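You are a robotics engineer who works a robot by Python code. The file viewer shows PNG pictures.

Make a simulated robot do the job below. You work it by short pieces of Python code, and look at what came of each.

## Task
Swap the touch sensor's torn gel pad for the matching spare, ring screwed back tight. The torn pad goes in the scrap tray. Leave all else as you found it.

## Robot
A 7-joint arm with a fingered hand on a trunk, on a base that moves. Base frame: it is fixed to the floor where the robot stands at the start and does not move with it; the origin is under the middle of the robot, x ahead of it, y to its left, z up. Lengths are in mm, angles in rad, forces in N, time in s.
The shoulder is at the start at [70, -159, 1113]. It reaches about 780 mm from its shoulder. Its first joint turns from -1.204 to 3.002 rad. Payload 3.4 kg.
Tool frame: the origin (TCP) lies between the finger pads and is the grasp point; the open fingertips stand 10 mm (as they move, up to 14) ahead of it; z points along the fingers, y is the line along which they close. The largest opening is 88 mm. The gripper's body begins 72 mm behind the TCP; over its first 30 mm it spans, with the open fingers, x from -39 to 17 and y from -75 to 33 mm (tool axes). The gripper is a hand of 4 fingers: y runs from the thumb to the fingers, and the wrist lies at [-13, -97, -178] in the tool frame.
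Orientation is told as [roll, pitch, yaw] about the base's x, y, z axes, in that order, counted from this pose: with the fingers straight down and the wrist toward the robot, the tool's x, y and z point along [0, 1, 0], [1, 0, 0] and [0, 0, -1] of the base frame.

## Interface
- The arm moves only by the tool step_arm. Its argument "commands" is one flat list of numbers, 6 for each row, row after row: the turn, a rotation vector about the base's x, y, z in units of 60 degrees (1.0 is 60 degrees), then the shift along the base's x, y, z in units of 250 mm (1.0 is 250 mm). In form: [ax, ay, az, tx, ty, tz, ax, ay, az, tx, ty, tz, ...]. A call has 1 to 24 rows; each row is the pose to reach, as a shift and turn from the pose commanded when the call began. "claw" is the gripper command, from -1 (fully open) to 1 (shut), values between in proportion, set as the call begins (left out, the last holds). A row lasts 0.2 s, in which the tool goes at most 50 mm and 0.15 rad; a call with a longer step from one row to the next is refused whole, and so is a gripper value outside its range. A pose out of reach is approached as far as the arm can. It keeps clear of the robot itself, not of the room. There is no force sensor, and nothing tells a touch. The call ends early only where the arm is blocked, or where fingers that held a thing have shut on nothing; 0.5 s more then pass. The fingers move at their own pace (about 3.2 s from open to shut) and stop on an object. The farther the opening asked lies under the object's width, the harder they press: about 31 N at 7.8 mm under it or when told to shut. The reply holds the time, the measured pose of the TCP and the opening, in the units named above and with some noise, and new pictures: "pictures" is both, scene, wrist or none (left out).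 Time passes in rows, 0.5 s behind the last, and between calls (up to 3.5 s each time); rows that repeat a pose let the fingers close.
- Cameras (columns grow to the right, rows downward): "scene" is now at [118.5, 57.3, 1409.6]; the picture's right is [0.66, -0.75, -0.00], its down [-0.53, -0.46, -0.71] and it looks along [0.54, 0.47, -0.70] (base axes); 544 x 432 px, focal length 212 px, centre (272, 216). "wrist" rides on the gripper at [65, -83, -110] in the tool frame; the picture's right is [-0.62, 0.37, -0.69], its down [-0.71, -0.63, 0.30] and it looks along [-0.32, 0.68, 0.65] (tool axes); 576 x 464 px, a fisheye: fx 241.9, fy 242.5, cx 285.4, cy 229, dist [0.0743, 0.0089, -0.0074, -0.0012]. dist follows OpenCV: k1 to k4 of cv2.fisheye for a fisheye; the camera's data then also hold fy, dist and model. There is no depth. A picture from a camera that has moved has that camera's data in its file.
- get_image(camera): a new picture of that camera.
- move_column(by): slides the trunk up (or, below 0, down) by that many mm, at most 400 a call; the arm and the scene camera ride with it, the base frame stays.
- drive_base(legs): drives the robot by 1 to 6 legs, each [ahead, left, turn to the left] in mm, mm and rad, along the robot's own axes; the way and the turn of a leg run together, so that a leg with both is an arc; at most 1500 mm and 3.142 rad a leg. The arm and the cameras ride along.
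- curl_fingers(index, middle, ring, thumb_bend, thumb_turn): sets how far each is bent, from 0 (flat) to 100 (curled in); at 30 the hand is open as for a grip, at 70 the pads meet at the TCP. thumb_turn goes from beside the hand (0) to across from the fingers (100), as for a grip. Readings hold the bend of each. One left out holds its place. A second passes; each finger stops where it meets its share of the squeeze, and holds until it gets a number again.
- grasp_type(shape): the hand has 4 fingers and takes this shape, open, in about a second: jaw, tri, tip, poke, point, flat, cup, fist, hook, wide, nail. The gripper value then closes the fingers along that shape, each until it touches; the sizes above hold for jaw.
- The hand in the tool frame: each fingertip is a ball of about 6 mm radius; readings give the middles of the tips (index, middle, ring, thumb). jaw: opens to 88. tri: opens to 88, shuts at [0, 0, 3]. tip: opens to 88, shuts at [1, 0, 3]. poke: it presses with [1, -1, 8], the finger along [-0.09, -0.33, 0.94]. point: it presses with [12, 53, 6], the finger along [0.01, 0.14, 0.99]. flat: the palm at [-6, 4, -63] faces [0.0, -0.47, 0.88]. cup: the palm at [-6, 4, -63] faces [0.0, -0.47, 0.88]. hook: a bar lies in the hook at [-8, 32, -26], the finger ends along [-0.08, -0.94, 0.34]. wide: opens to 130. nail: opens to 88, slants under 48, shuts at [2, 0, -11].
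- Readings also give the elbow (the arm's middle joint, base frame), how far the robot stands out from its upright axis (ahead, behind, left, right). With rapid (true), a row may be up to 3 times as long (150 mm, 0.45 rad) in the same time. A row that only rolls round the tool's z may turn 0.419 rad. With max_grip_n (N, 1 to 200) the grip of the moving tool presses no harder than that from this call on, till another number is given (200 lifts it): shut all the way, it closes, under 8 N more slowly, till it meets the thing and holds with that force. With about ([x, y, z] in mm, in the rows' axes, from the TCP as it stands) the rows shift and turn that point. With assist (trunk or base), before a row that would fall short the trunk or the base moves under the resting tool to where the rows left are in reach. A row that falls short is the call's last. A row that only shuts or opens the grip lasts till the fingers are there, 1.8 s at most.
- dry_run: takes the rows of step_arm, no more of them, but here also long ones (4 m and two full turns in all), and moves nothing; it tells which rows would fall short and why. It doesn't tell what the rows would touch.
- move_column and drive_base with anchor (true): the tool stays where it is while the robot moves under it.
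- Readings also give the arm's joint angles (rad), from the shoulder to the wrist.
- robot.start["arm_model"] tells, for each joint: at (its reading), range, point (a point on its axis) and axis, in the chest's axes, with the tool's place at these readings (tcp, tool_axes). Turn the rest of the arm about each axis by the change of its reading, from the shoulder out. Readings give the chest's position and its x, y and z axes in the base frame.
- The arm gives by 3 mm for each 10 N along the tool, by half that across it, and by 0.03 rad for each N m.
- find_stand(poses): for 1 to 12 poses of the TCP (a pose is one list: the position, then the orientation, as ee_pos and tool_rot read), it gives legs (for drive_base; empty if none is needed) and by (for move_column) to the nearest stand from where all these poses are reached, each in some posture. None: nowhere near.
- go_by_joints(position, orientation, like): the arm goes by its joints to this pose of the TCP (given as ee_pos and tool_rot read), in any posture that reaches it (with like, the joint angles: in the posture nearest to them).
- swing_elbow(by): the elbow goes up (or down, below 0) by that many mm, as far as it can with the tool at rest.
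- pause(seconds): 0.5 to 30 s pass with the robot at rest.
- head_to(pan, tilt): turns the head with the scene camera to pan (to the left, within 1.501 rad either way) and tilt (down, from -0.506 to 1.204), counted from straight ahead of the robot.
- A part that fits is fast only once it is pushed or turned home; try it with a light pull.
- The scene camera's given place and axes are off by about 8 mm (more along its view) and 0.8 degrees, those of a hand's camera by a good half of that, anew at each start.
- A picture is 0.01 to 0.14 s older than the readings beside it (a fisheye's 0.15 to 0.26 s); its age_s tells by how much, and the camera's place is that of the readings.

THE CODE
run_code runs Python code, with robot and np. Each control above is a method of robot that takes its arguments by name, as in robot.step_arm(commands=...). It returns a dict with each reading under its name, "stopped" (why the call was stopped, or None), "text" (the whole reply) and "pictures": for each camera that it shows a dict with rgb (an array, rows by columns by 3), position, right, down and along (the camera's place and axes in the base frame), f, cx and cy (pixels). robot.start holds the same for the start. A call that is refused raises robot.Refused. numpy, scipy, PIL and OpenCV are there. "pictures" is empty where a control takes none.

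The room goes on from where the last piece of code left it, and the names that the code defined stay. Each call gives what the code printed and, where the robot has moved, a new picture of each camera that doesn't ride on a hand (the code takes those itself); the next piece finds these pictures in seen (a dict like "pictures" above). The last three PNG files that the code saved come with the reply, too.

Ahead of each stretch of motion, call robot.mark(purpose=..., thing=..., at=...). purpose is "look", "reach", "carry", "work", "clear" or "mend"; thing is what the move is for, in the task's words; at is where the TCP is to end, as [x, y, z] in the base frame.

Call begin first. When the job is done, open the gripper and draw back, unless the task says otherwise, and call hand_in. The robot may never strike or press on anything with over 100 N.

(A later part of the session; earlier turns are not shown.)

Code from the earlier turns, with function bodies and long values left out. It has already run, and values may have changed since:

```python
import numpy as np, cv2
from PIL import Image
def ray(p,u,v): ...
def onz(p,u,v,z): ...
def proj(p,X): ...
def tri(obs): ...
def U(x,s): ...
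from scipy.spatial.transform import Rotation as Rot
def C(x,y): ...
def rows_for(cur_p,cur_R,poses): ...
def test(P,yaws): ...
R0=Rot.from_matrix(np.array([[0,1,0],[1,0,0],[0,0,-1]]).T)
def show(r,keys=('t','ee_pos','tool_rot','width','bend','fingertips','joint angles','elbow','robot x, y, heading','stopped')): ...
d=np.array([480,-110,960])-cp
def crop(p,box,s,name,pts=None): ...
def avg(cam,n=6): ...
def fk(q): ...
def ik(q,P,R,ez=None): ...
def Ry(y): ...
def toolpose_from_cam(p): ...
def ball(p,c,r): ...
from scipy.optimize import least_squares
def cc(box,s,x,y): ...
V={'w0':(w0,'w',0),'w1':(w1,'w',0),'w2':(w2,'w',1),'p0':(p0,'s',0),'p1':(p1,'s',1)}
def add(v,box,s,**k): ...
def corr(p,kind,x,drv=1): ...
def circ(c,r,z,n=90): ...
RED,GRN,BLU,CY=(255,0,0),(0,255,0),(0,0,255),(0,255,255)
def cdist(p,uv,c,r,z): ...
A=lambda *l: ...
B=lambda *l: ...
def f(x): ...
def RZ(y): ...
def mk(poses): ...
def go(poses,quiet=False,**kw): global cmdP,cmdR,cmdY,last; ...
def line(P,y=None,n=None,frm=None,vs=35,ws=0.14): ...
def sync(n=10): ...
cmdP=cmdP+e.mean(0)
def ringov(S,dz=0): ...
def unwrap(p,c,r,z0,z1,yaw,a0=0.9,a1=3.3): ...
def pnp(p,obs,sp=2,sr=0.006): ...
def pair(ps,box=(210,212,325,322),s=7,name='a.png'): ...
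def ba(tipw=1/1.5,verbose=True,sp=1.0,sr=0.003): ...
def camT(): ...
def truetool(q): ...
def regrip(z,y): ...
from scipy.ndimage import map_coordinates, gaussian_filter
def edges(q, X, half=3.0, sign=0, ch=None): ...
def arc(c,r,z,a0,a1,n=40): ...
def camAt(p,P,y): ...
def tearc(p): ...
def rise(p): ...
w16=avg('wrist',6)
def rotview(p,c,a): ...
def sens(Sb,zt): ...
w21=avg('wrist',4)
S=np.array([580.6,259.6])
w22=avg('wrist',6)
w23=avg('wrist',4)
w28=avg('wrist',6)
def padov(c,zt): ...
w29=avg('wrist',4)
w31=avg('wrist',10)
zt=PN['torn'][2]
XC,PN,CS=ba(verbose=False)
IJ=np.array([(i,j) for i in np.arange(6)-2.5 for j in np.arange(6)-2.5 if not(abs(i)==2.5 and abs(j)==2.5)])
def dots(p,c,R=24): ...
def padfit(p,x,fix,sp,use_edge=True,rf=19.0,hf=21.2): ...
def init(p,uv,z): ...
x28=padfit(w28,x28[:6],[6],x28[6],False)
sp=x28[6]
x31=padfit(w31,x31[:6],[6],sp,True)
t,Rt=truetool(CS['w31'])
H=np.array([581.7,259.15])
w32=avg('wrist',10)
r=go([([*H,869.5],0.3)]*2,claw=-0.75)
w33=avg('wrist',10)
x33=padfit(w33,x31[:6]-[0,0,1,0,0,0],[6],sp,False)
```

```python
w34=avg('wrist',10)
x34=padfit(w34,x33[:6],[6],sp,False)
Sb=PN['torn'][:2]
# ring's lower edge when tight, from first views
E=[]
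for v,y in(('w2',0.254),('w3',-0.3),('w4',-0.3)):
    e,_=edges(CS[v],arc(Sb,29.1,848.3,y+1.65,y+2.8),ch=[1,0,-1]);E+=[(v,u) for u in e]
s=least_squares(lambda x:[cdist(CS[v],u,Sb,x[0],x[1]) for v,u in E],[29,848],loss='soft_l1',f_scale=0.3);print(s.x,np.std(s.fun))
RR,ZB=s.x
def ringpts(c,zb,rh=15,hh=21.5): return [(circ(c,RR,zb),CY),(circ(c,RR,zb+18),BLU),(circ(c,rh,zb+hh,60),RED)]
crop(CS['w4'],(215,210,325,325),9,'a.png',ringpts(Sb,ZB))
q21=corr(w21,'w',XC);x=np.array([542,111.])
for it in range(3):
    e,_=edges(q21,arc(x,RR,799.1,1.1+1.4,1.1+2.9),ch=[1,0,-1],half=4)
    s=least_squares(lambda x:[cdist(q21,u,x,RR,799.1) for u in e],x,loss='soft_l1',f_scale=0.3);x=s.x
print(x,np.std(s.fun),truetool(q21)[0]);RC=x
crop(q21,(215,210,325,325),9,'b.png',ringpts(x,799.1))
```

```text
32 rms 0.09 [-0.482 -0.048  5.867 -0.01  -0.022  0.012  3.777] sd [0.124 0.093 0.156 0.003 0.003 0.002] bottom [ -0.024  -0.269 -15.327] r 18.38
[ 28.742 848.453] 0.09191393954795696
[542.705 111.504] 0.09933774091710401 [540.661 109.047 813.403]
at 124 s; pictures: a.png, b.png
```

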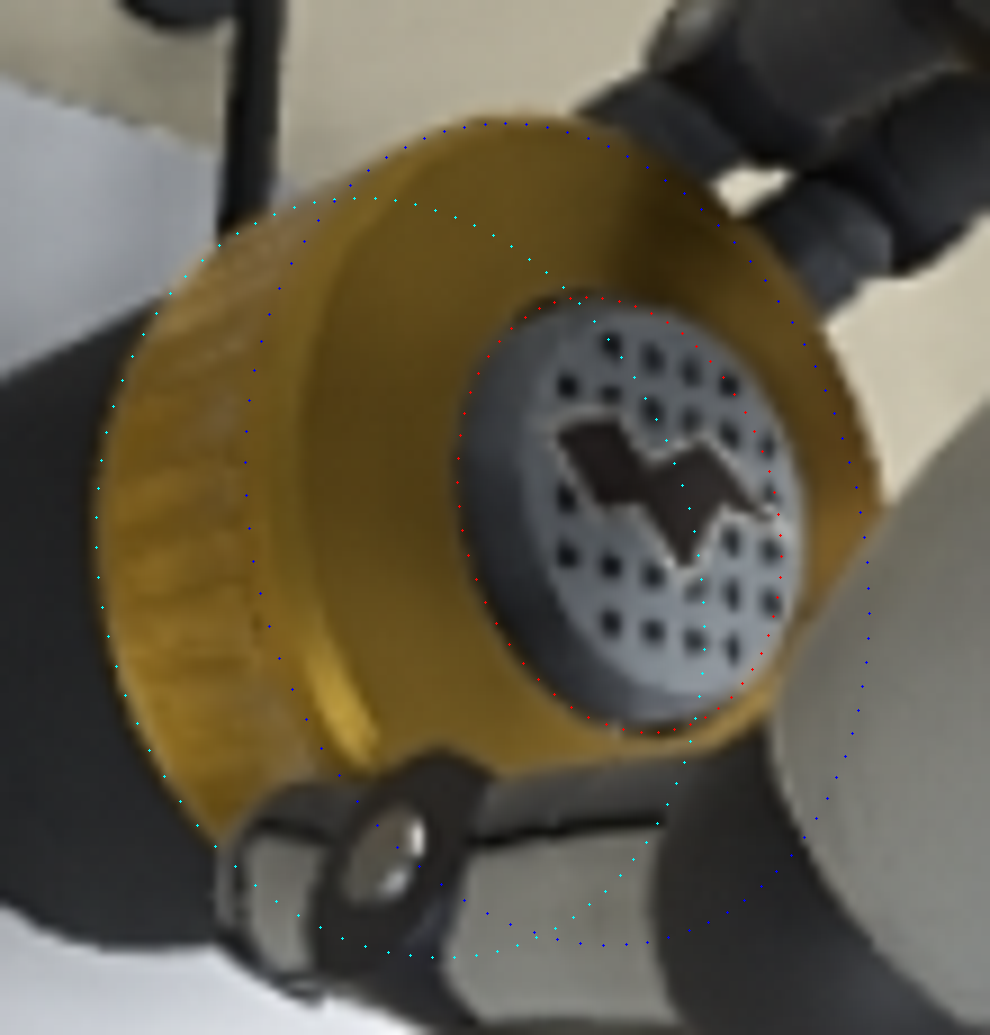

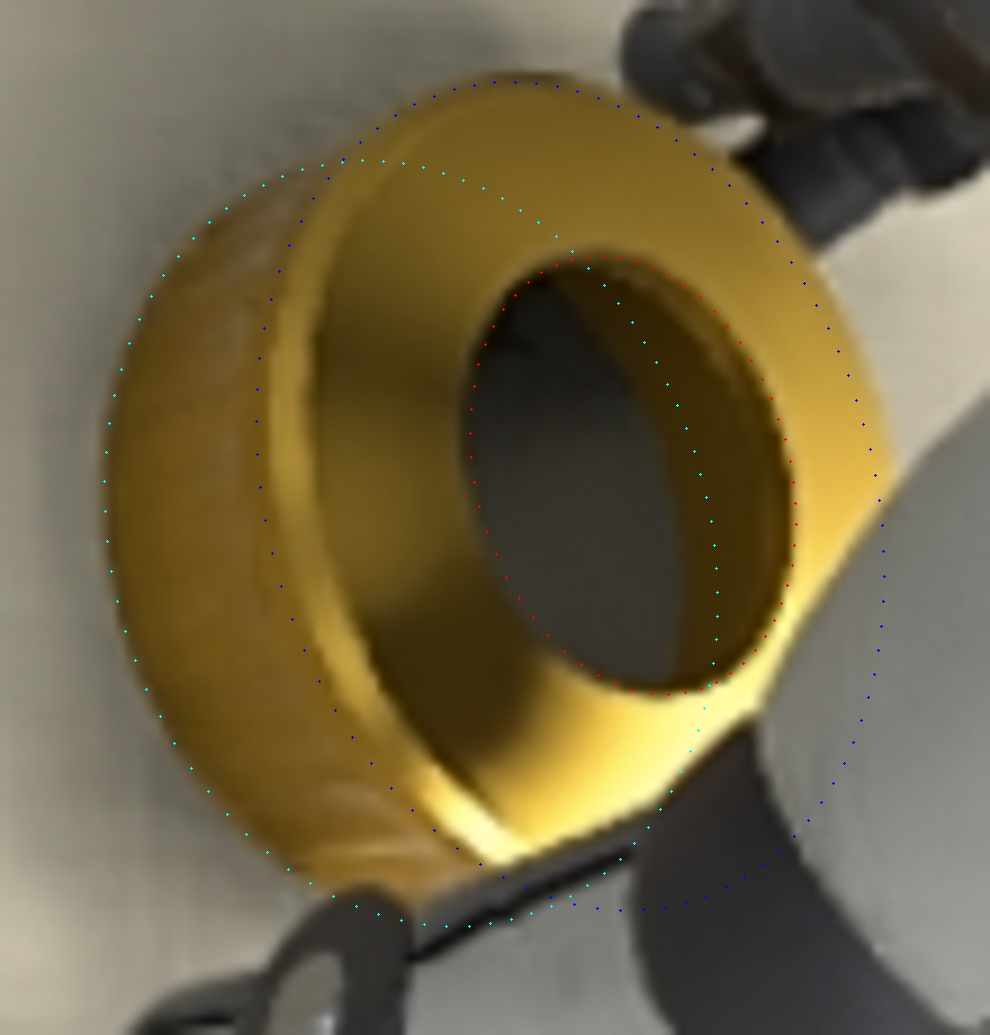

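```python
RG_=np.array([543.0,110.6])
robot.mark(purpose='reach',thing='ring of the touch sensor',at=[543,110.6,817])
path=[([*H,880],0.33),([*H,896],0.44)]+[([*(H+(RG_-H)*s_),z],0.44+0.146*(i+1)) for i,(s_,z) in enumerate(((0.07,906),(0.19,909),(0.33,909),(0.47,906),(0.61,900),(0.74,891),(0.85,880),(0.93,867),(0.98,854),(1,842)))]+[([*RG_,830],1.9),([*RG_,822],1.9),([*RG_,817.5],1.9)]
print(go(path,dry=True)['text'])
r=go(path,claw=-0.78); r=robot.pause(seconds=0.5)
w35=avg('wrist',8)
def ringfit(p,x0=(0,0,-16,0,0),tilt=False,hole=True,name=None):
    q=camAt(p,[0,0,0],0);x=np.array(x0,float);free=[0,1,2]+([3,4] if tilt else [])
    def cur(x):
        Rm=Rot.from_rotvec([x[3],x[4],0]).as_matrix()
        L=[arc([0,0],RR,0,1.45,2.75,30),arc([0,0],RM[0],RM[1],-0.9,1.0,30)]
        if hole:L.append(arc([0,0],RM[2],RM[3],0,6.2,50))
        return [x[:3]+a@Rm.T for a in L]
    for it in range(4):
        E=[edges(q,a,half=5 if it==0 else 2.5,ch=[1,0,-1] if i<2 else None)[0] for i,a in enumerate(cur(x))]
        def f(v):
            y=x.copy();y[free]=v;out=[]
            for a,e in zip(cur(y),E):
                u=proj(q,a);t=np.gradient(u,axis=0);t/=np.linalg.norm(t,axis=1)[:,None];out+=list(((u-e)*np.c_[-t[:,1],t[:,0]]).sum(1))
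            return out
        s=least_squares(f,x[free],loss='cauchy',f_scale=0.4,x_scale='jac');x[free]=s.x
    print('ring',x,np.median(np.abs(s.fun)).round(2))
    if name:crop(q,(200,200,335,335),8,name,[(a,RED) for a in cur(x)])
    return x
# shape numbers from the ring lying on the table
e1,_=edges(q21,arc(RC,27,799.1+21.3,1.1-0.9,1.1+1.0),ch=[1,0,-1]);e2,_=edges(q21,arc(RC,15.3,799.1+21,0,6.2,60))
RM=list(least_squares(lambda x:[cdist(q21,u,RC,x[0],799.1+x[1]) for u in e1],[27,21],loss='cauchy',f_scale=0.3).x)+list(least_squares(lambda x:[cdist(q21,u,RC,x[0],799.1+x[1]) for u in e2],[15,21],loss='cauchy',f_scale=0.3).x)
print(RM)
xr=ringfit(w35,name='a.png')
Image.fromarray(w35['rgb']).resize((1152,928),Image.LANCZOS).save('w.png')
```

```text
every row is in reach
fingertips at the last pose, as now bent (base frame): [[524.0, 144.0, 813.0], [538.0, 152.0, 814.0], [565.0, 113.0, 868.0], [556.0, 73.0, 814.0]]
t: 127.4 | ee_pos: [543.1, 110.6, 818.5] | tool_rot: [0.003, 0.001, 1.898] | width: 79.4 | bend: [34.0, 34.0, 95.0, 33.0, 98.0] | fingertips: [[7.3, 44.2, 4.7], [-8.3, 45.0, 2.9], [-20.0, -6.0, -46.9], [0.1, -46.0, 2.2]] | joint angles: [2.189, 1.016, 0.305, 1.67, -0.391, -0.88, -1.89] | elbow: [381.4, -75.6, 1183.6] | robot x, y, heading: [79.2, 250.2, 0.252] | stopped: None
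[np.float64(28.127656377382777), np.float64(20.41979258521308), np.float64(15.346733058258831), np.float64(21.05033324176167)]
ring [ -1.06   -0.461 -18.34    0.      0.   ] 0.2
at 128 s; pictures: scene, a.png, w.png
```

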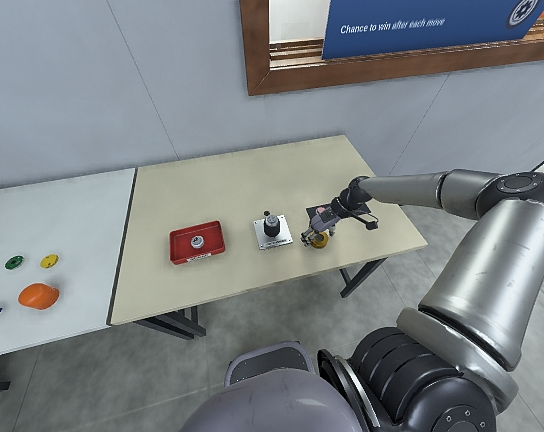

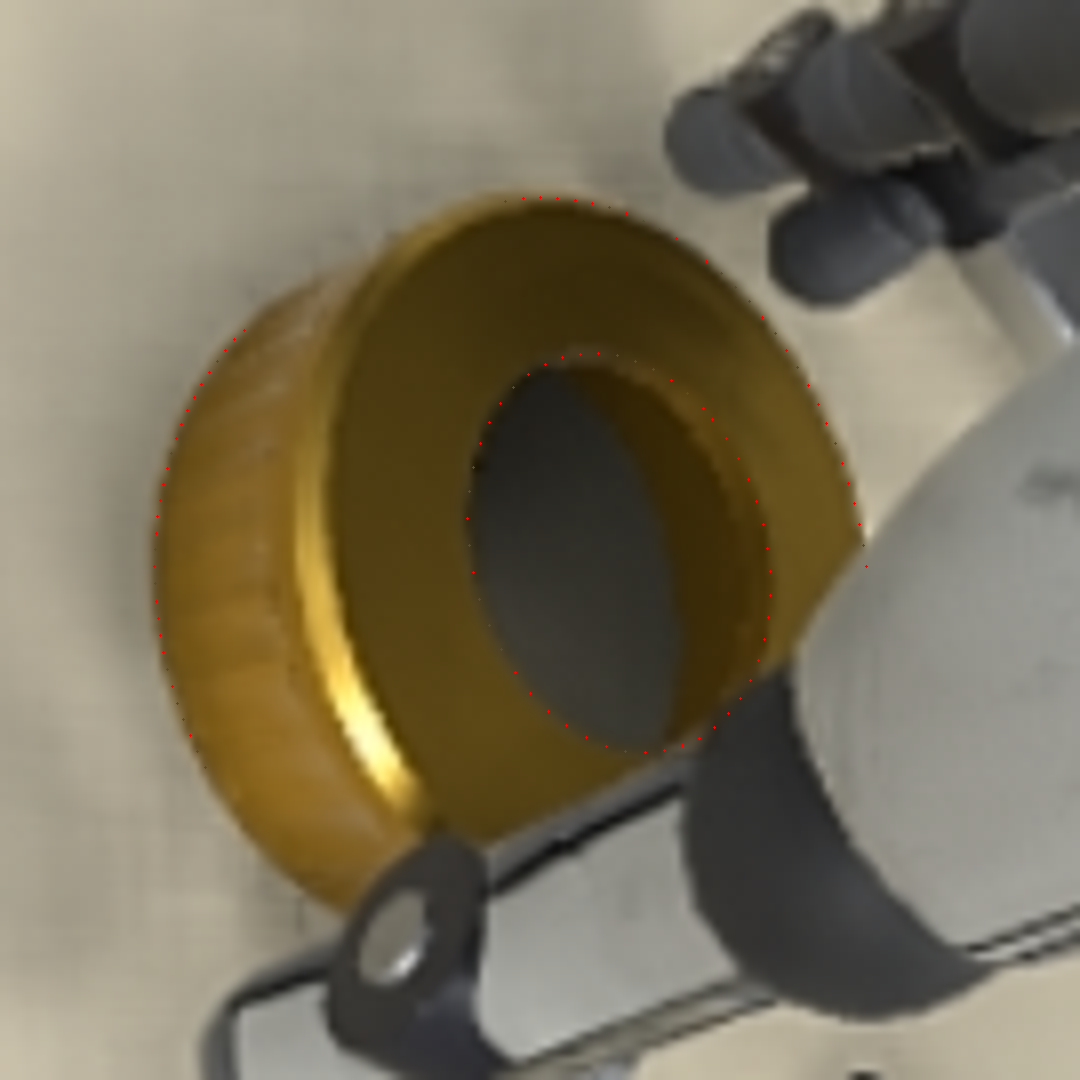

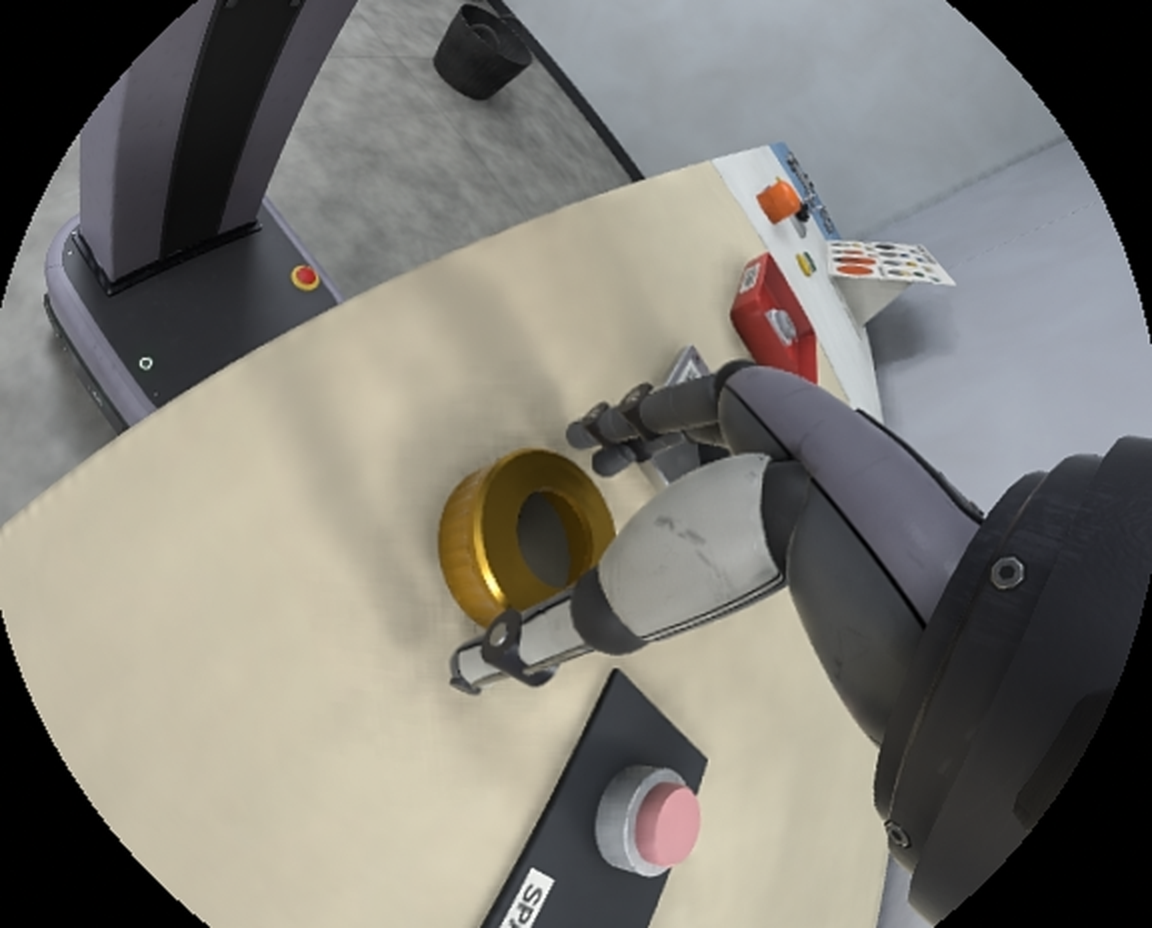

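```python
RG2=RG_+RZ(1.9).apply([-1.5,0,0])[:2]
r=go([([*RG2,816.3],1.9)]*2,claw=1,max_grip_n=18)
w36=avg('wrist',6); ringfit(w36)
assert 38<r['width']<60
robot.mark(purpose='carry',thing='ring of the touch sensor',at=[*map(float,S),871])
path=[([*RG2,823],1.9),([*RG2,840],1.94),([*RG2,862],2.07)]+[([*(RG2+(S-RG2)*s_),z],2.07+0.146*(i+1)) for i,(s_,z) in enumerate(((0.05,885),(0.16,902),(0.32,912),(0.5,916),(0.68,916),(0.84,914),(0.95,911),(1,906)))]+[([*S,899],3.24)]
d=go(path,dry=True)['text'];print(d);assert d.startswith('every')
r=go(path); r=robot.pause(seconds=0.5);show(r)
w37=avg('wrist',10)
xr=ringfit(w37); xr=ringfit(w37,tilt=True,name='a.png')
crop(corr(w37,'w',XC),(110,180,330,400),5,'b.png',[(circ(Sb,26,zt-68),RED),(np.array(list(PN.values())),GRN)])
Image.fromarray(w37['rgb']).resize((1152,928),Image.LANCZOS).save('w.png')
```

```text
t: 128.8 | ee_pos: [543.6, 110.0, 818.6] | tool_rot: [0.003, 0.001, 1.898] | width: 62.6 | bend: [42.0, 45.0, 95.0, 41.0, 99.0] | fingertips: [[6.8, 36.5, 3.9], [-7.3, 33.6, 2.7], [-20.0, -6.0, -46.9], [0.1, -36.8, 3.4]] | joint angles: [2.182, 1.016, 0.309, 1.662, -0.387, -0.881, -1.895] | elbow: [380.1, -74.6, 1182.6] | robot x, y, heading: [79.2, 250.3, 0.252] | stopped: None
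ring [  0.332   0.256 -16.844   0.      0.   ] 0.18
Traceback (most recent call last):
  File "code46", line 5, in <module>
    assert 38<r['width']<60
           ^^^^^^^^^^^^^^^^
AssertionError
at 129 s; pictures: scene
```

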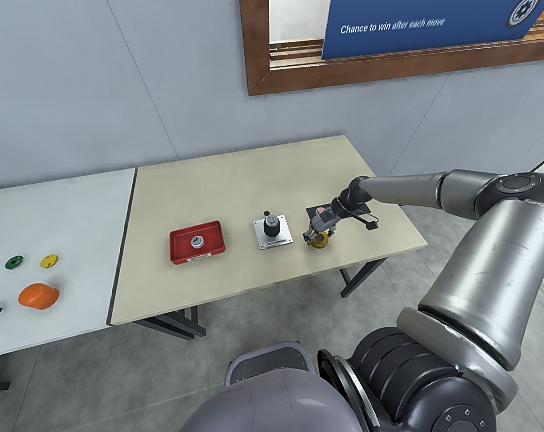

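```python
r=go([([*RG2,816.3],1.9)],claw=1)
w36=avg('wrist',6); ringfit(w36)
assert 38<r['width']<58
robot.mark(purpose='carry',thing='ring of the touch sensor',at=[*map(float,S),871])
path=[([*RG2,823],1.9),([*RG2,840],1.94),([*RG2,862],2.07)]+[([*(RG2+(S-RG2)*s_),z],2.07+0.146*(i+1)) for i,(s_,z) in enumerate(((0.05,885),(0.16,902),(0.32,912),(0.5,916),(0.68,916),(0.84,914),(0.95,911),(1,906)))]+[([*S,899],3.24)]
d=go(path,dry=True)['text'];print(d);assert d.startswith('every')
r=go(path); r=robot.pause(seconds=0.5);show(r)
w37=avg('wrist',10)
xr=ringfit(w37); xr=ringfit(w37,tilt=True,name='a.png')
crop(corr(w37,'w',XC),(110,180,330,400),5,'b.png',[(circ(Sb,26,zt-68),RED),(np.array(list(PN.values())),GRN)])
Image.fromarray(w37['rgb']).resize((1152,928),Image.LANCZOS).save('w.png')
```

```text
t: 129.8 | ee_pos: [543.6, 109.8, 818.5] | tool_rot: [0.003, 0.002, 1.898] | width: 57.2 | bend: [47.0, 47.0, 95.0, 41.0, 99.0] | fingertips: [[6.6, 29.9, 3.5], [-6.8, 30.7, 3.0], [-20.0, -6.0, -46.9], [0.1, -36.8, 3.4]] | joint angles: [2.182, 1.016, 0.307, 1.662, -0.389, -0.881, -1.895] | elbow: [380.1, -74.6, 1182.6] | robot x, y, heading: [79.2, 250.3, 0.252] | stopped: None
ring [ -3.645   0.298 -16.59    0.      0.   ] 0.1
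every row is in reach
fingertips at the last pose, as now bent (base frame): [[552.0, 250.0, 895.0], [549.0, 264.0, 896.0], [585.0, 281.0, 946.0], [618.0, 263.0, 896.0]]
t: 132.8 | ee_pos: [581.1, 260.3, 898.2] | tool_rot: [-0.002, -0.001, -3.045] | width: 49.7 | bend: [49.0, 49.0, 100.0, 47.0, 99.0] | fingertips: [[8.1, 29.0, 2.6], [-7.9, 29.2, 3.3], [-20.9, -4.1, -55.2], [0.2, -35.3, 2.8]] | joint angles: [1.913, 0.293, 0.695, 1.08, -0.489, -1.665, -2.585] | elbow: [459.8, 118.4, 1185.2] | robot x, y, heading: [79.2, 250.2, 0.254] | stopped: None
t: 133.4 | ee_pos: [581.4, 260.7, 898.2] | tool_rot: [-0.003, -0.003, -3.045] | width: 49.7 | bend: [49.0, 49.0, 100.0, 47.0, 99.0] | fingertips: [[8.1, 29.0, 2.6], [-7.9, 29.2, 3.3], [-20.9, -4.1, -55.2], [0.2, -35.3, 2.8]] | joint angles: [1.911, 0.291, 0.696, 1.075, -0.489, -1.667, -2.587] | elbow: [458.4, 119.6, 1186.7] | robot x, y, heading: [79.2, 250.3, 0.252] | stopped: None
ring [ -2.905   0.133 -15.959   0.      0.   ] 0.19
ring [ -3.318   0.31  -15.566   0.004   0.012] 0.11
at 133 s; pictures: scene, a.png, b.png, w.png
```

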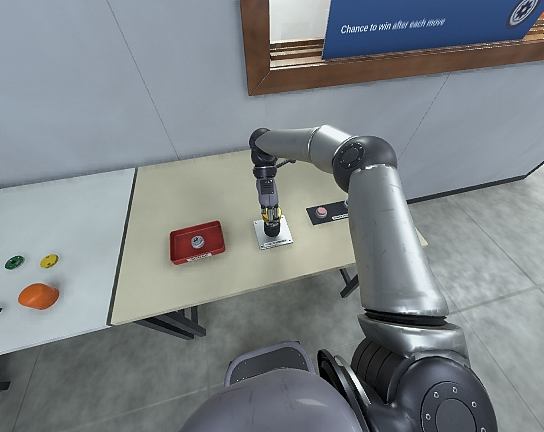

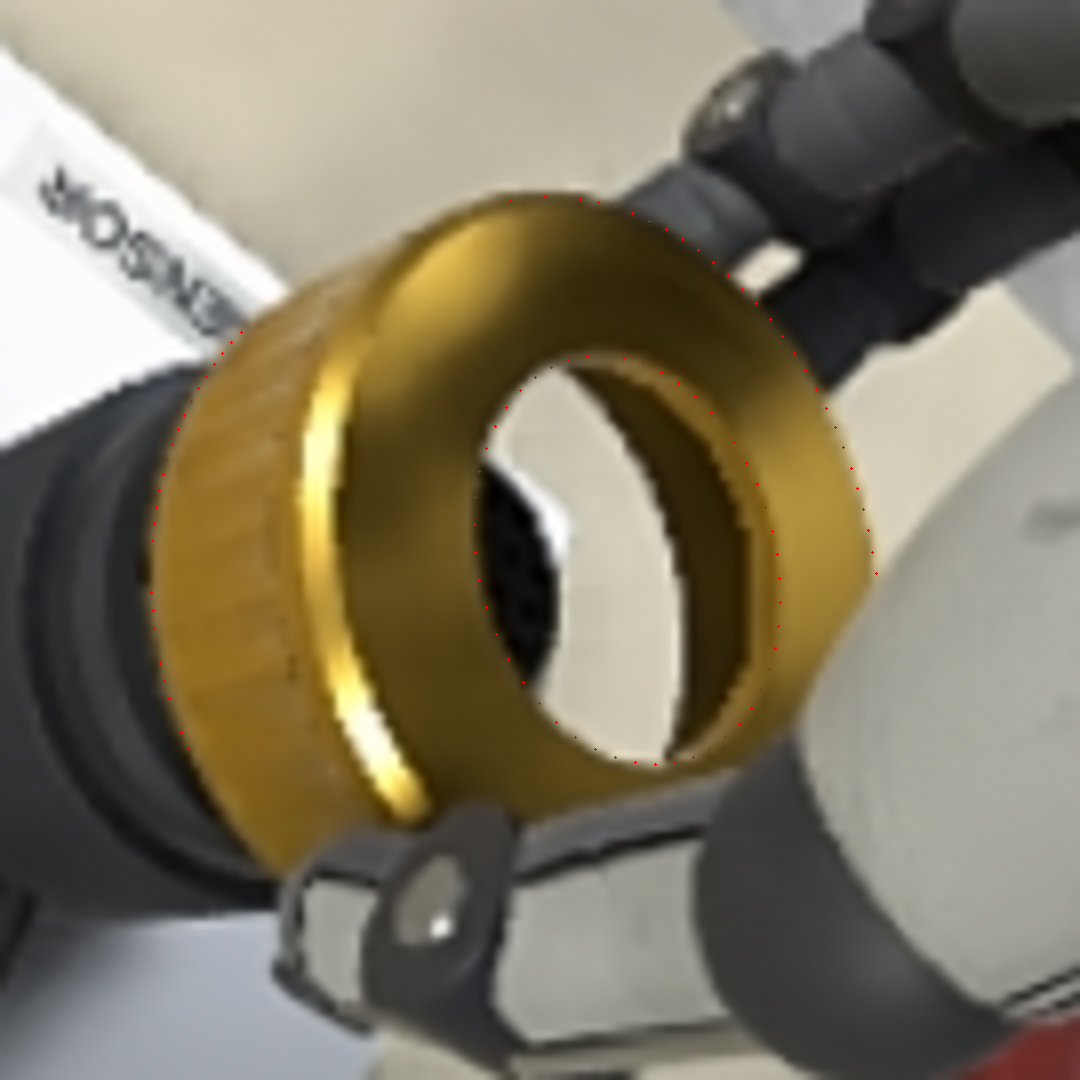

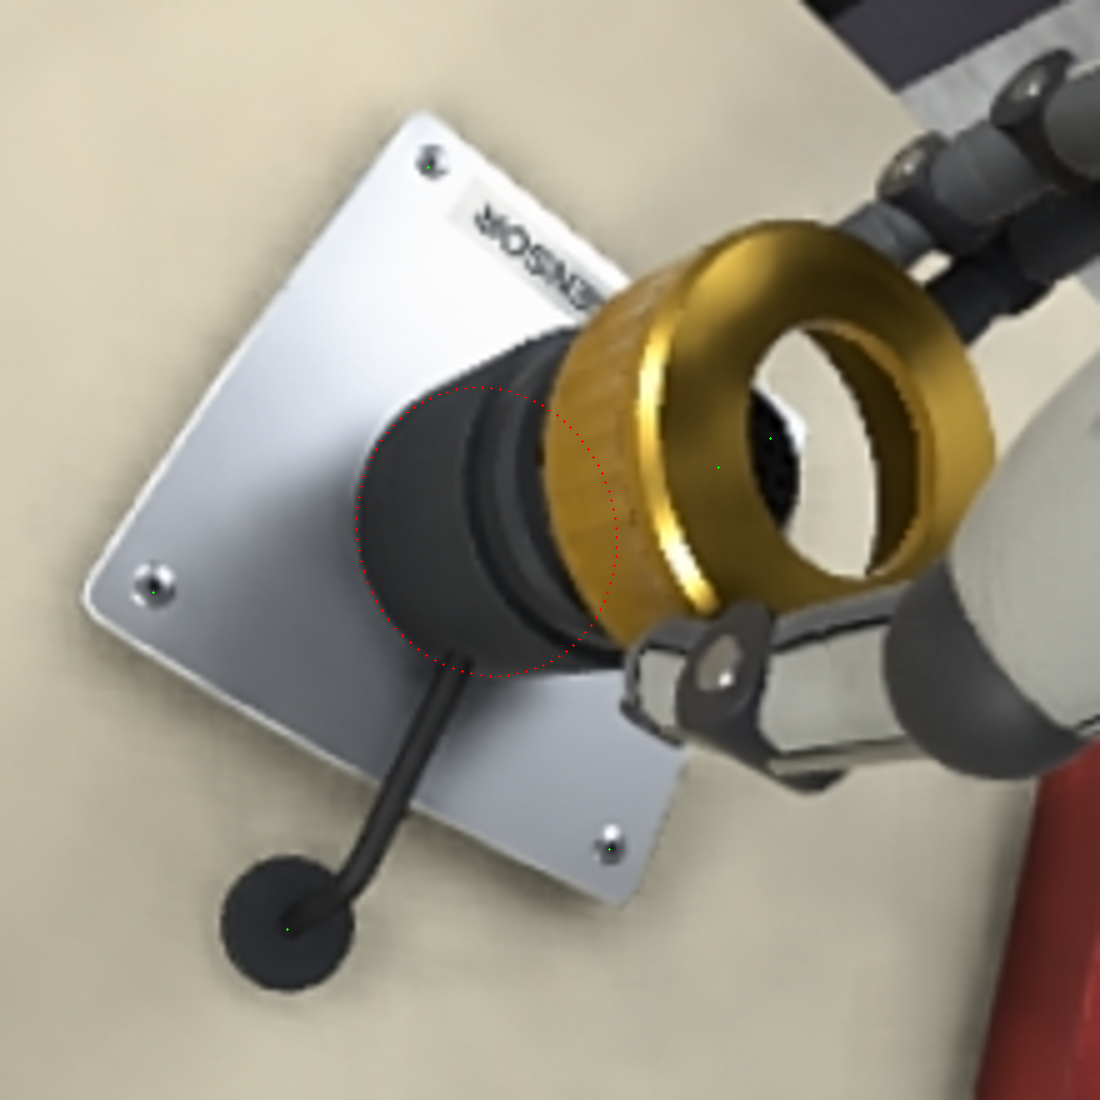

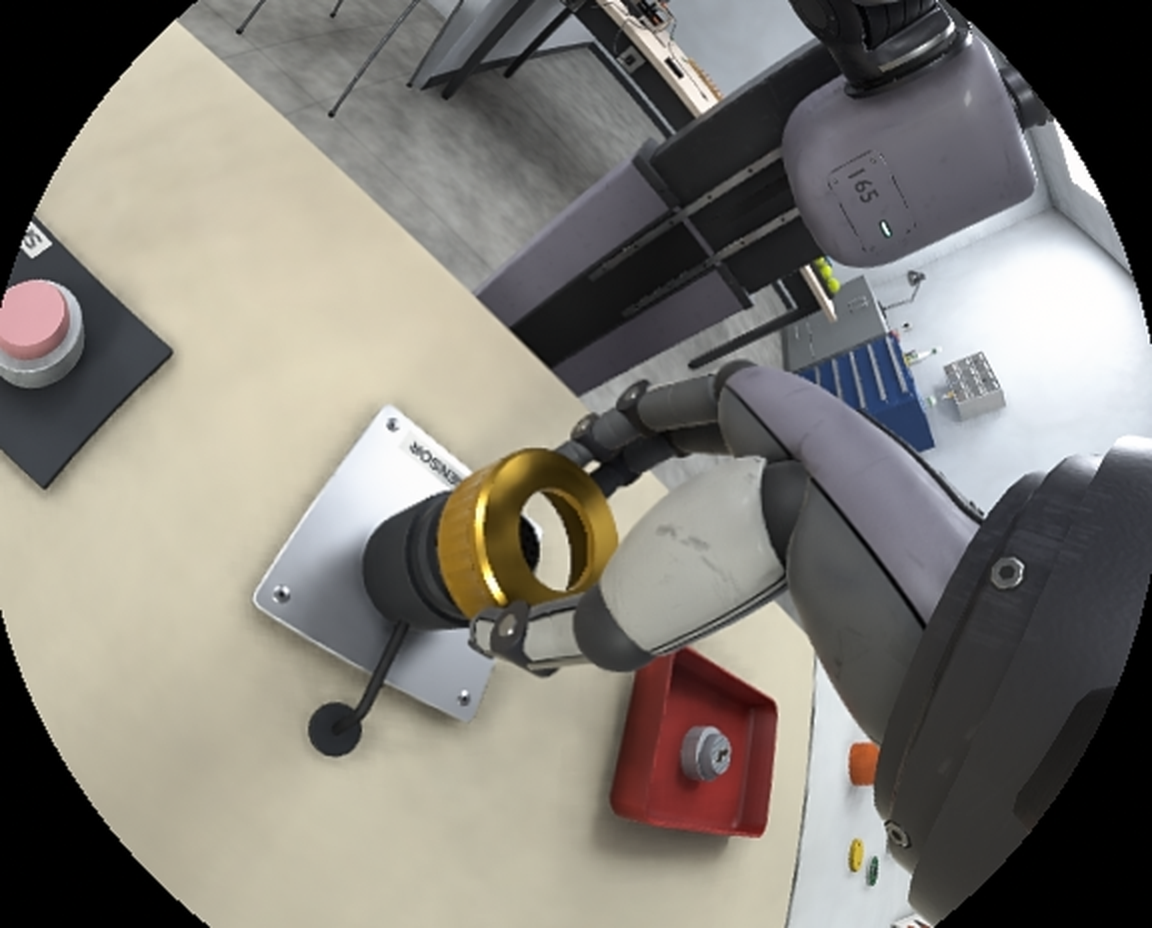

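```python
ob=[(n,*cc((110,180),5,*u)) for n,u in dict(sFR=(431,162),sBR=(154,585),sBL=(610,846),grom=(287.5,923)).items()]+[(n,*cc((0,0),2,*u)) for n,u in dict(mFL=(173,352),mBL=(45,488)).items()]
q37,s=pnp(w37,ob,1.2,0.003);print(s.x,s.fun*0.3)
t,Rt=truetool(q37);print(t,t-cmdP,(Rot.from_matrix(Rt)*R0.inv()).as_euler('xyz'))
rc=t+Rt@np.array([0.2,-3.1,15.8]);print('ring bottom centre',rc,'axis',Sb)
for v in('w4','w5','w6'):
    x=ringfit(V[v][0],hole=False);t_,R_=truetool(CS[v]);print(v,t_+R_@np.array([x[1],x[0],-x[2]]))
x=ringfit(w37,hole=False);print(t+Rt@np.array([x[1],x[0],-x[2]]))
e,_=edges(q37,arc(Sb,26,805.8,3.24+1.35,3.24+3.0))
print(least_squares(lambda x:[cdist(q37,u,x,26,805.8) for u in e],Sb).x)
```

```text
[ 0.674  0.783 -0.372 -0.    -0.001  0.002] [ 0.009 -0.009  0.017 -0.005 -0.117 -0.26   0.002  0.058  0.351 -0.066 -0.305  0.284  0.168  0.196 -0.093 -0.011 -0.097  0.232]
[581.253 260.686 896.489] [ 0.653  1.086 -2.511] [-0.002  0.001 -3.043]
ring bottom centre [584.365 260.817 880.691] axis [580.293 259.859]
ring [  1.457  -2.302 -15.902   0.      0.   ] 0.1
w4 [580.012 260.259 849.27 ]
ring [  0.309  -1.238 -16.027   0.      0.   ] 0.1
w5 [580.38  259.853 849.322]
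ring [  0.214  -1.885 -15.677   0.      0.   ] 0.11
w6 [580.843 259.975 850.162]
ring [ -2.954   0.138 -15.999   0.      0.   ] 0.1
[584.214 260.865 880.493]
[580.773 259.616]
at 133 s; pictures: none, as the robot has not moved
```

```python
H=np.array([576.75,258.65])
r=go([([*H,z],3.24) for z in (895,888,882,878,875,872.5,870.5,869.3)]); r=robot.pause(seconds=0.5);show(r)
w38=avg('wrist',10)
xr=ringfit(w38,x0=(-3,0,-16,0,0),hole=False); ringfit(w38,x0=(-3,0,-16,0,0),tilt=True)
pair([w16,w38],box=(200,212,325,330),s=6)
crop(corr(w38,'w',XC),(110,180,330,400),5,'b.png',[(circ(Sb,26,zt-68),RED),(np.array(list(PN.values())),GRN)])
```

```text
t: 135.1 | ee_pos: [577.4, 257.5, 874.3] | tool_rot: [-0.004, 0.005, -3.045] | width: 49.1 | bend: [49.0, 49.0, 100.0, 47.0, 99.0] | fingertips: [[7.3, 28.7, 3.3], [-7.9, 29.2, 3.3], [-20.9, -4.1, -55.2], [0.3, -35.3, 1.2]] | joint angles: [1.878, 0.297, 0.684, 1.098, -0.503, -1.609, -2.594] | elbow: [460.3, 119.0, 1175.1] | robot x, y, heading: [79.2, 250.2, 0.252] | stopped: None
t: 135.6 | ee_pos: [577.4, 257.6, 874.1] | tool_rot: [-0.006, 0.007, -3.044] | width: 49.5 | bend: [49.0, 49.0, 100.0, 47.0, 99.0] | fingertips: [[7.3, 29.0, 4.7], [-7.9, 29.2, 3.3], [-21.4, -3.0, -55.7], [0.3, -35.3, 1.2]] | joint angles: [1.878, 0.295, 0.684, 1.098, -0.503, -1.607, -2.594] | elbow: [460.3, 119.0, 1175.1] | robot x, y, heading: [79.2, 250.2, 0.252] | stopped: None
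ring [ -2.813  -0.302 -15.267   0.      0.   ] 0.19
ring [ -3.624  -0.3   -14.358  -0.029   0.046] 0.2
at 136 s; pictures: scene, a.png, b.png
```

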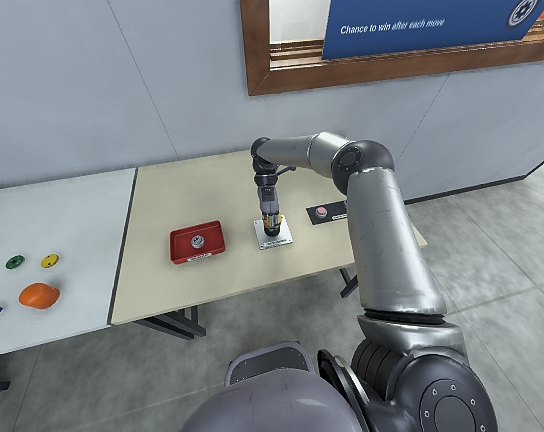

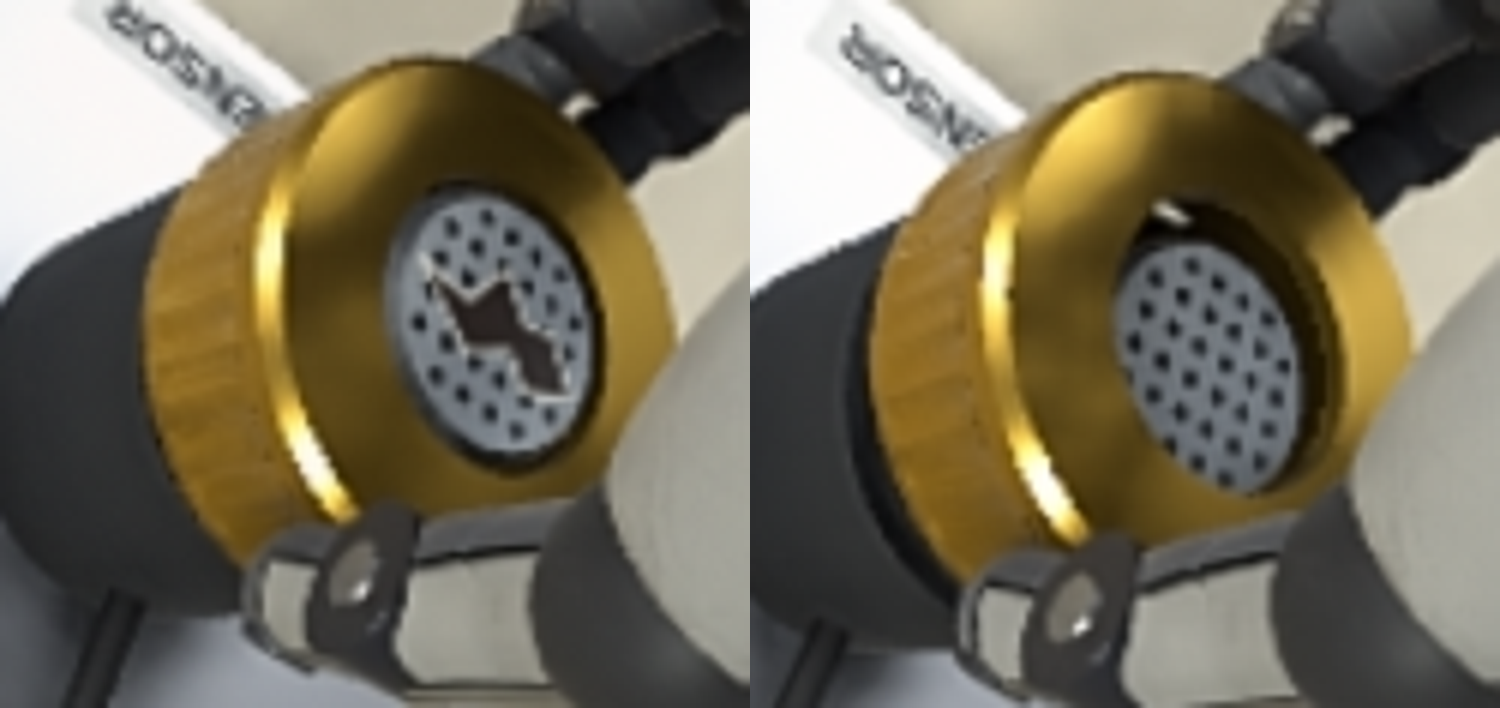

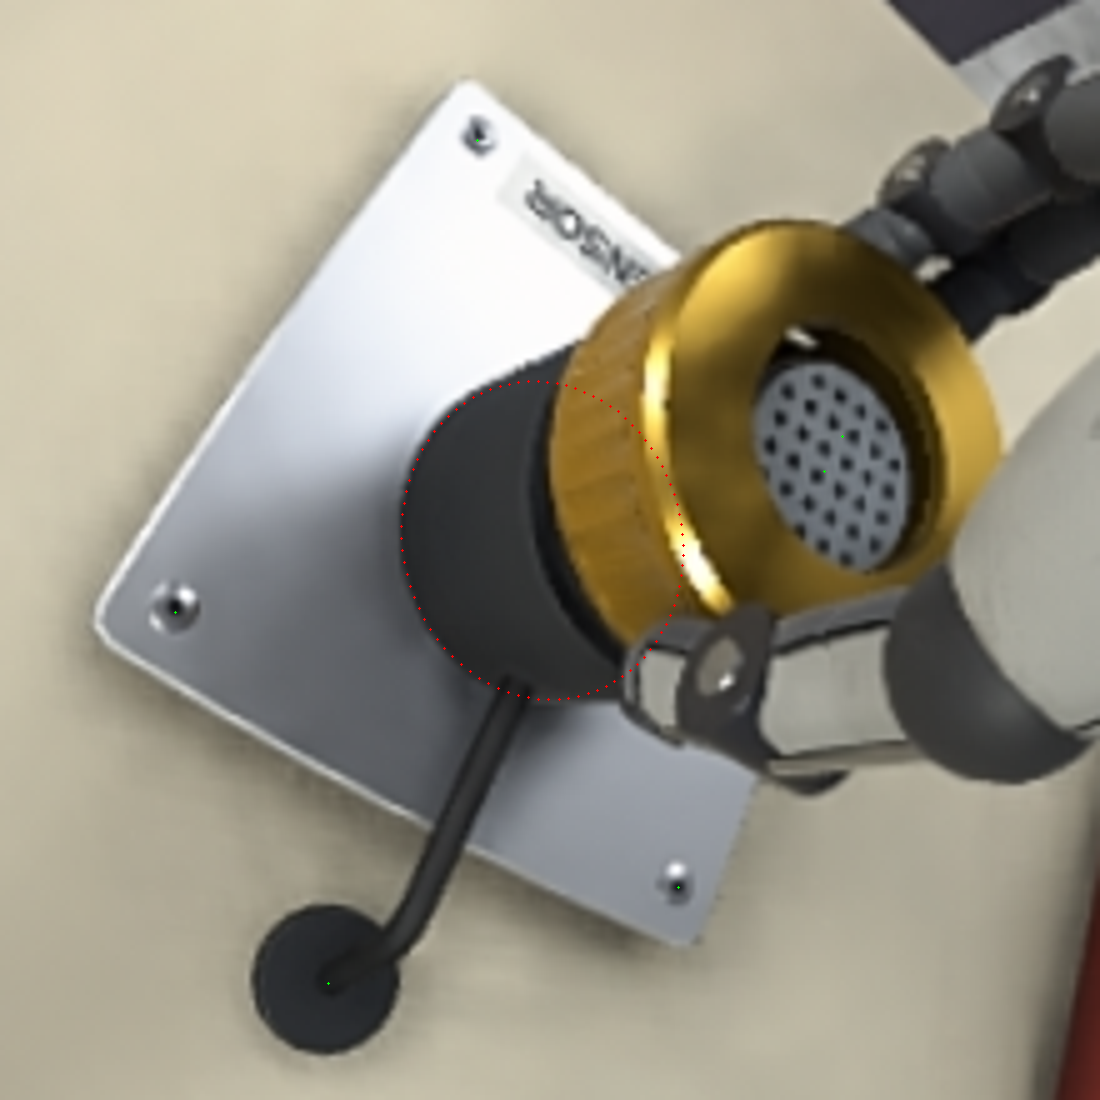

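```python
ob=[(n,*cc((110,180),5,*u)) for n,u in dict(sFR=(479,135),sBR=(175,607),sBL=(677,883),grom=(325.5,979)).items()]
q38,s=pnp(w38,ob,1.2,0.003);print(s.x,s.fun*0.3)
t,Rt=truetool(q38);print(t,t-cmdP,(Rot.from_matrix(Rt)*R0.inv()).as_euler('xyz'))
def W(x): return t+Rt@np.array([x[1],x[0],-x[2]])
xa=ringfit(w38,x0=(-3,0,-15,0,0),hole=False);xb=ringfit(w38,x0=(-3,0,-15,0,0),tilt=True,name='a.png');xc=ringfit(w38,x0=(-3,0,-15,0,0),tilt=True,hole=False)
print(W(xa),W(xb),W(xc))
xp=init(w38,cc((110,180),5,830,466),1.5);xp[5]=0.012+0.3-3.24+np.pi
xp=padfit(w38,xp,[3,4,6],sp,False);print(W(xp))
e,_=edges(q38,arc(Sb,26,805.8,3.24+1.35,3.24+3.0))
print(least_squares(lambda x:[cdist(q38,u,x,26,805.8) for u in e],Sb).x)
```

```text
[ 0.19   0.415 -0.291  0.001 -0.001  0.001] [-0.139  0.052 -0.044 -0.097 -0.017  0.068  0.185  0.008  0.048  0.104 -0.073  0.119 -0.119  0.113]
[576.193 258.702 872.868] [-0.557  0.052  3.568] [-0.001  0.01  -3.044]
ring [ -2.813  -0.302 -15.261   0.      0.   ] 0.2
ring [ -3.662  -0.294 -14.321  -0.03    0.047] 0.2
ring [ -0.643  -1.414 -17.665  -0.057  -0.03 ] 0.09
[579.109 259.308 857.635] [579.946 259.381 858.583] [576.864 260.208 855.212]
30 rms 0.08 [-3.096 -2.324  0.05   0.     0.     0.216  3.777] sd [0.104 0.083 0.141 0.001] bottom [ -3.096  -2.324 -21.15 ] r 18.8
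[579.048 261.316 872.951]
[580.85  259.681]
at 136 s; pictures: a.png
```

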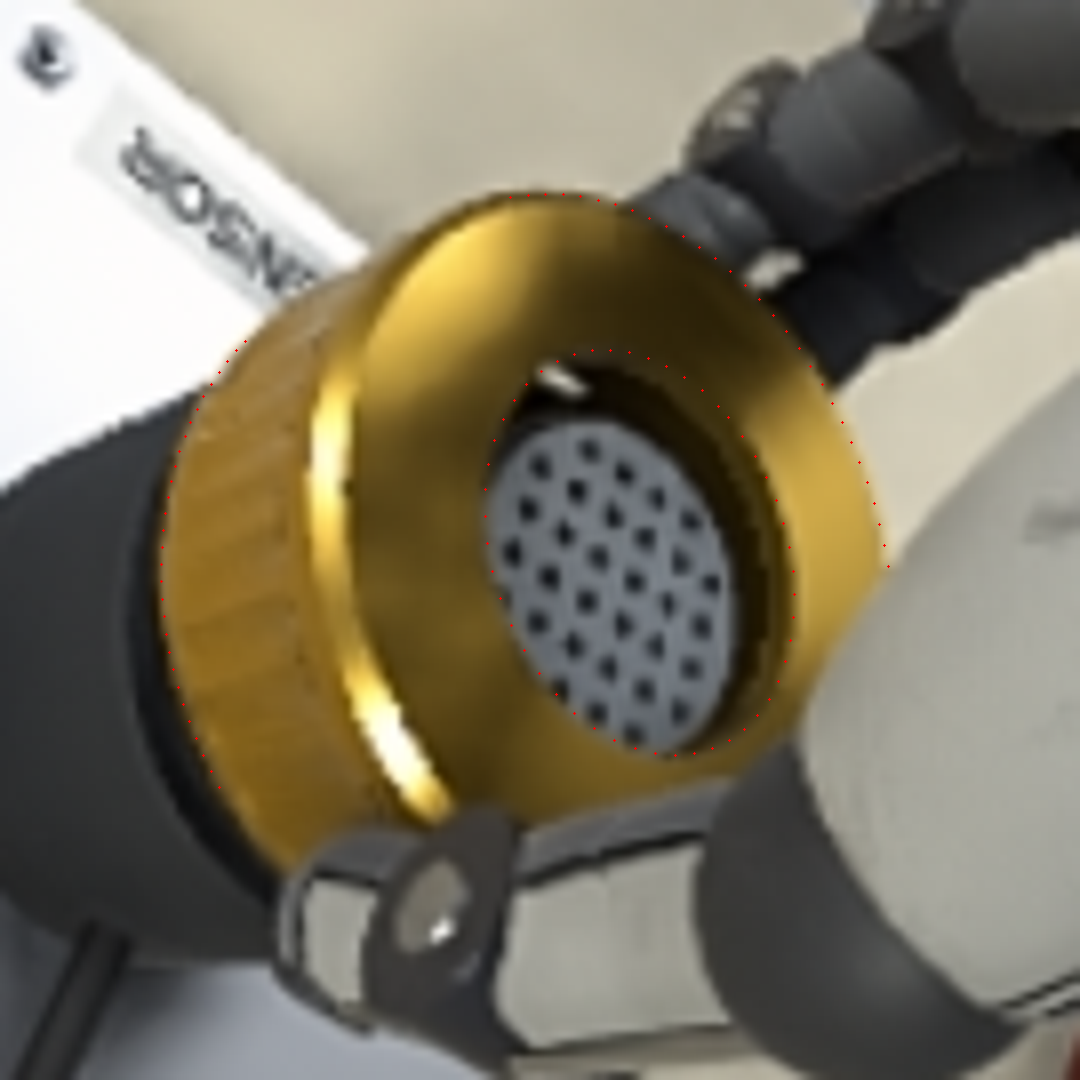

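```python
H2=H+np.array([1.4,1.0])
robot.mark(purpose='mend',thing='ring of the touch sensor',at=[*map(float,H2),870])
r=go([([*H,876],3.24),([*H2,877],3.24),([*H2,875],3.24),([*H2,872.5],3.24),([*H2,870.5],3.24),([*H2,869.3],3.24)]); r=robot.pause(seconds=0.5);show(r)
w39=avg('wrist',10)
xr=ringfit(w39,x0=(-3,0,-16,0,0),hole=False); ringfit(w39,x0=(-3,0,-16,0,0),tilt=True)
pair([w16,w39],box=(200,212,325,330),s=6)
crop(corr(w39,'w',XC),(110,180,330,400),5,'b.png',[(circ(Sb,26,zt-68),RED),(np.array(list(PN.values())),GRN)])
```

```text
t: 137.0 | ee_pos: [578.1, 259.4, 871.2] | tool_rot: [-0.004, -0.001, -3.046] | width: 49.9 | bend: [49.0, 49.0, 100.0, 47.0, 99.0] | fingertips: [[7.3, 29.0, 4.7], [-7.9, 29.2, 3.3], [-21.4, -3.0, -55.7], [1.4, -35.5, 3.2]] | joint angles: [1.864, 0.286, 0.684, 1.077, -0.499, -1.618, -2.597] | elbow: [457.2, 122.1, 1173.4] | robot x, y, heading: [79.2, 250.3, 0.252] | stopped: None
t: 137.5 | ee_pos: [578.0, 259.5, 871.0] | tool_rot: [-0.004, -0.001, -3.046] | width: 49.8 | bend: [49.0, 49.0, 100.0, 47.0, 99.0] | fingertips: [[7.3, 29.0, 4.7], [-6.9, 29.2, 3.4], [-21.4, -3.0, -55.7], [1.4, -35.5, 3.2]] | joint angles: [1.862, 0.286, 0.684, 1.075, -0.497, -1.618, -2.599] | elbow: [457.2, 122.1, 1173.4] | robot x, y, heading: [79.2, 250.2, 0.252] | stopped: None
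ring [ -3.149   0.198 -15.446   0.      0.   ] 0.1
ring [  0.733  -1.155 -19.592  -0.043  -0.081] 0.2
at 138 s; pictures: scene, a.png, b.png
```

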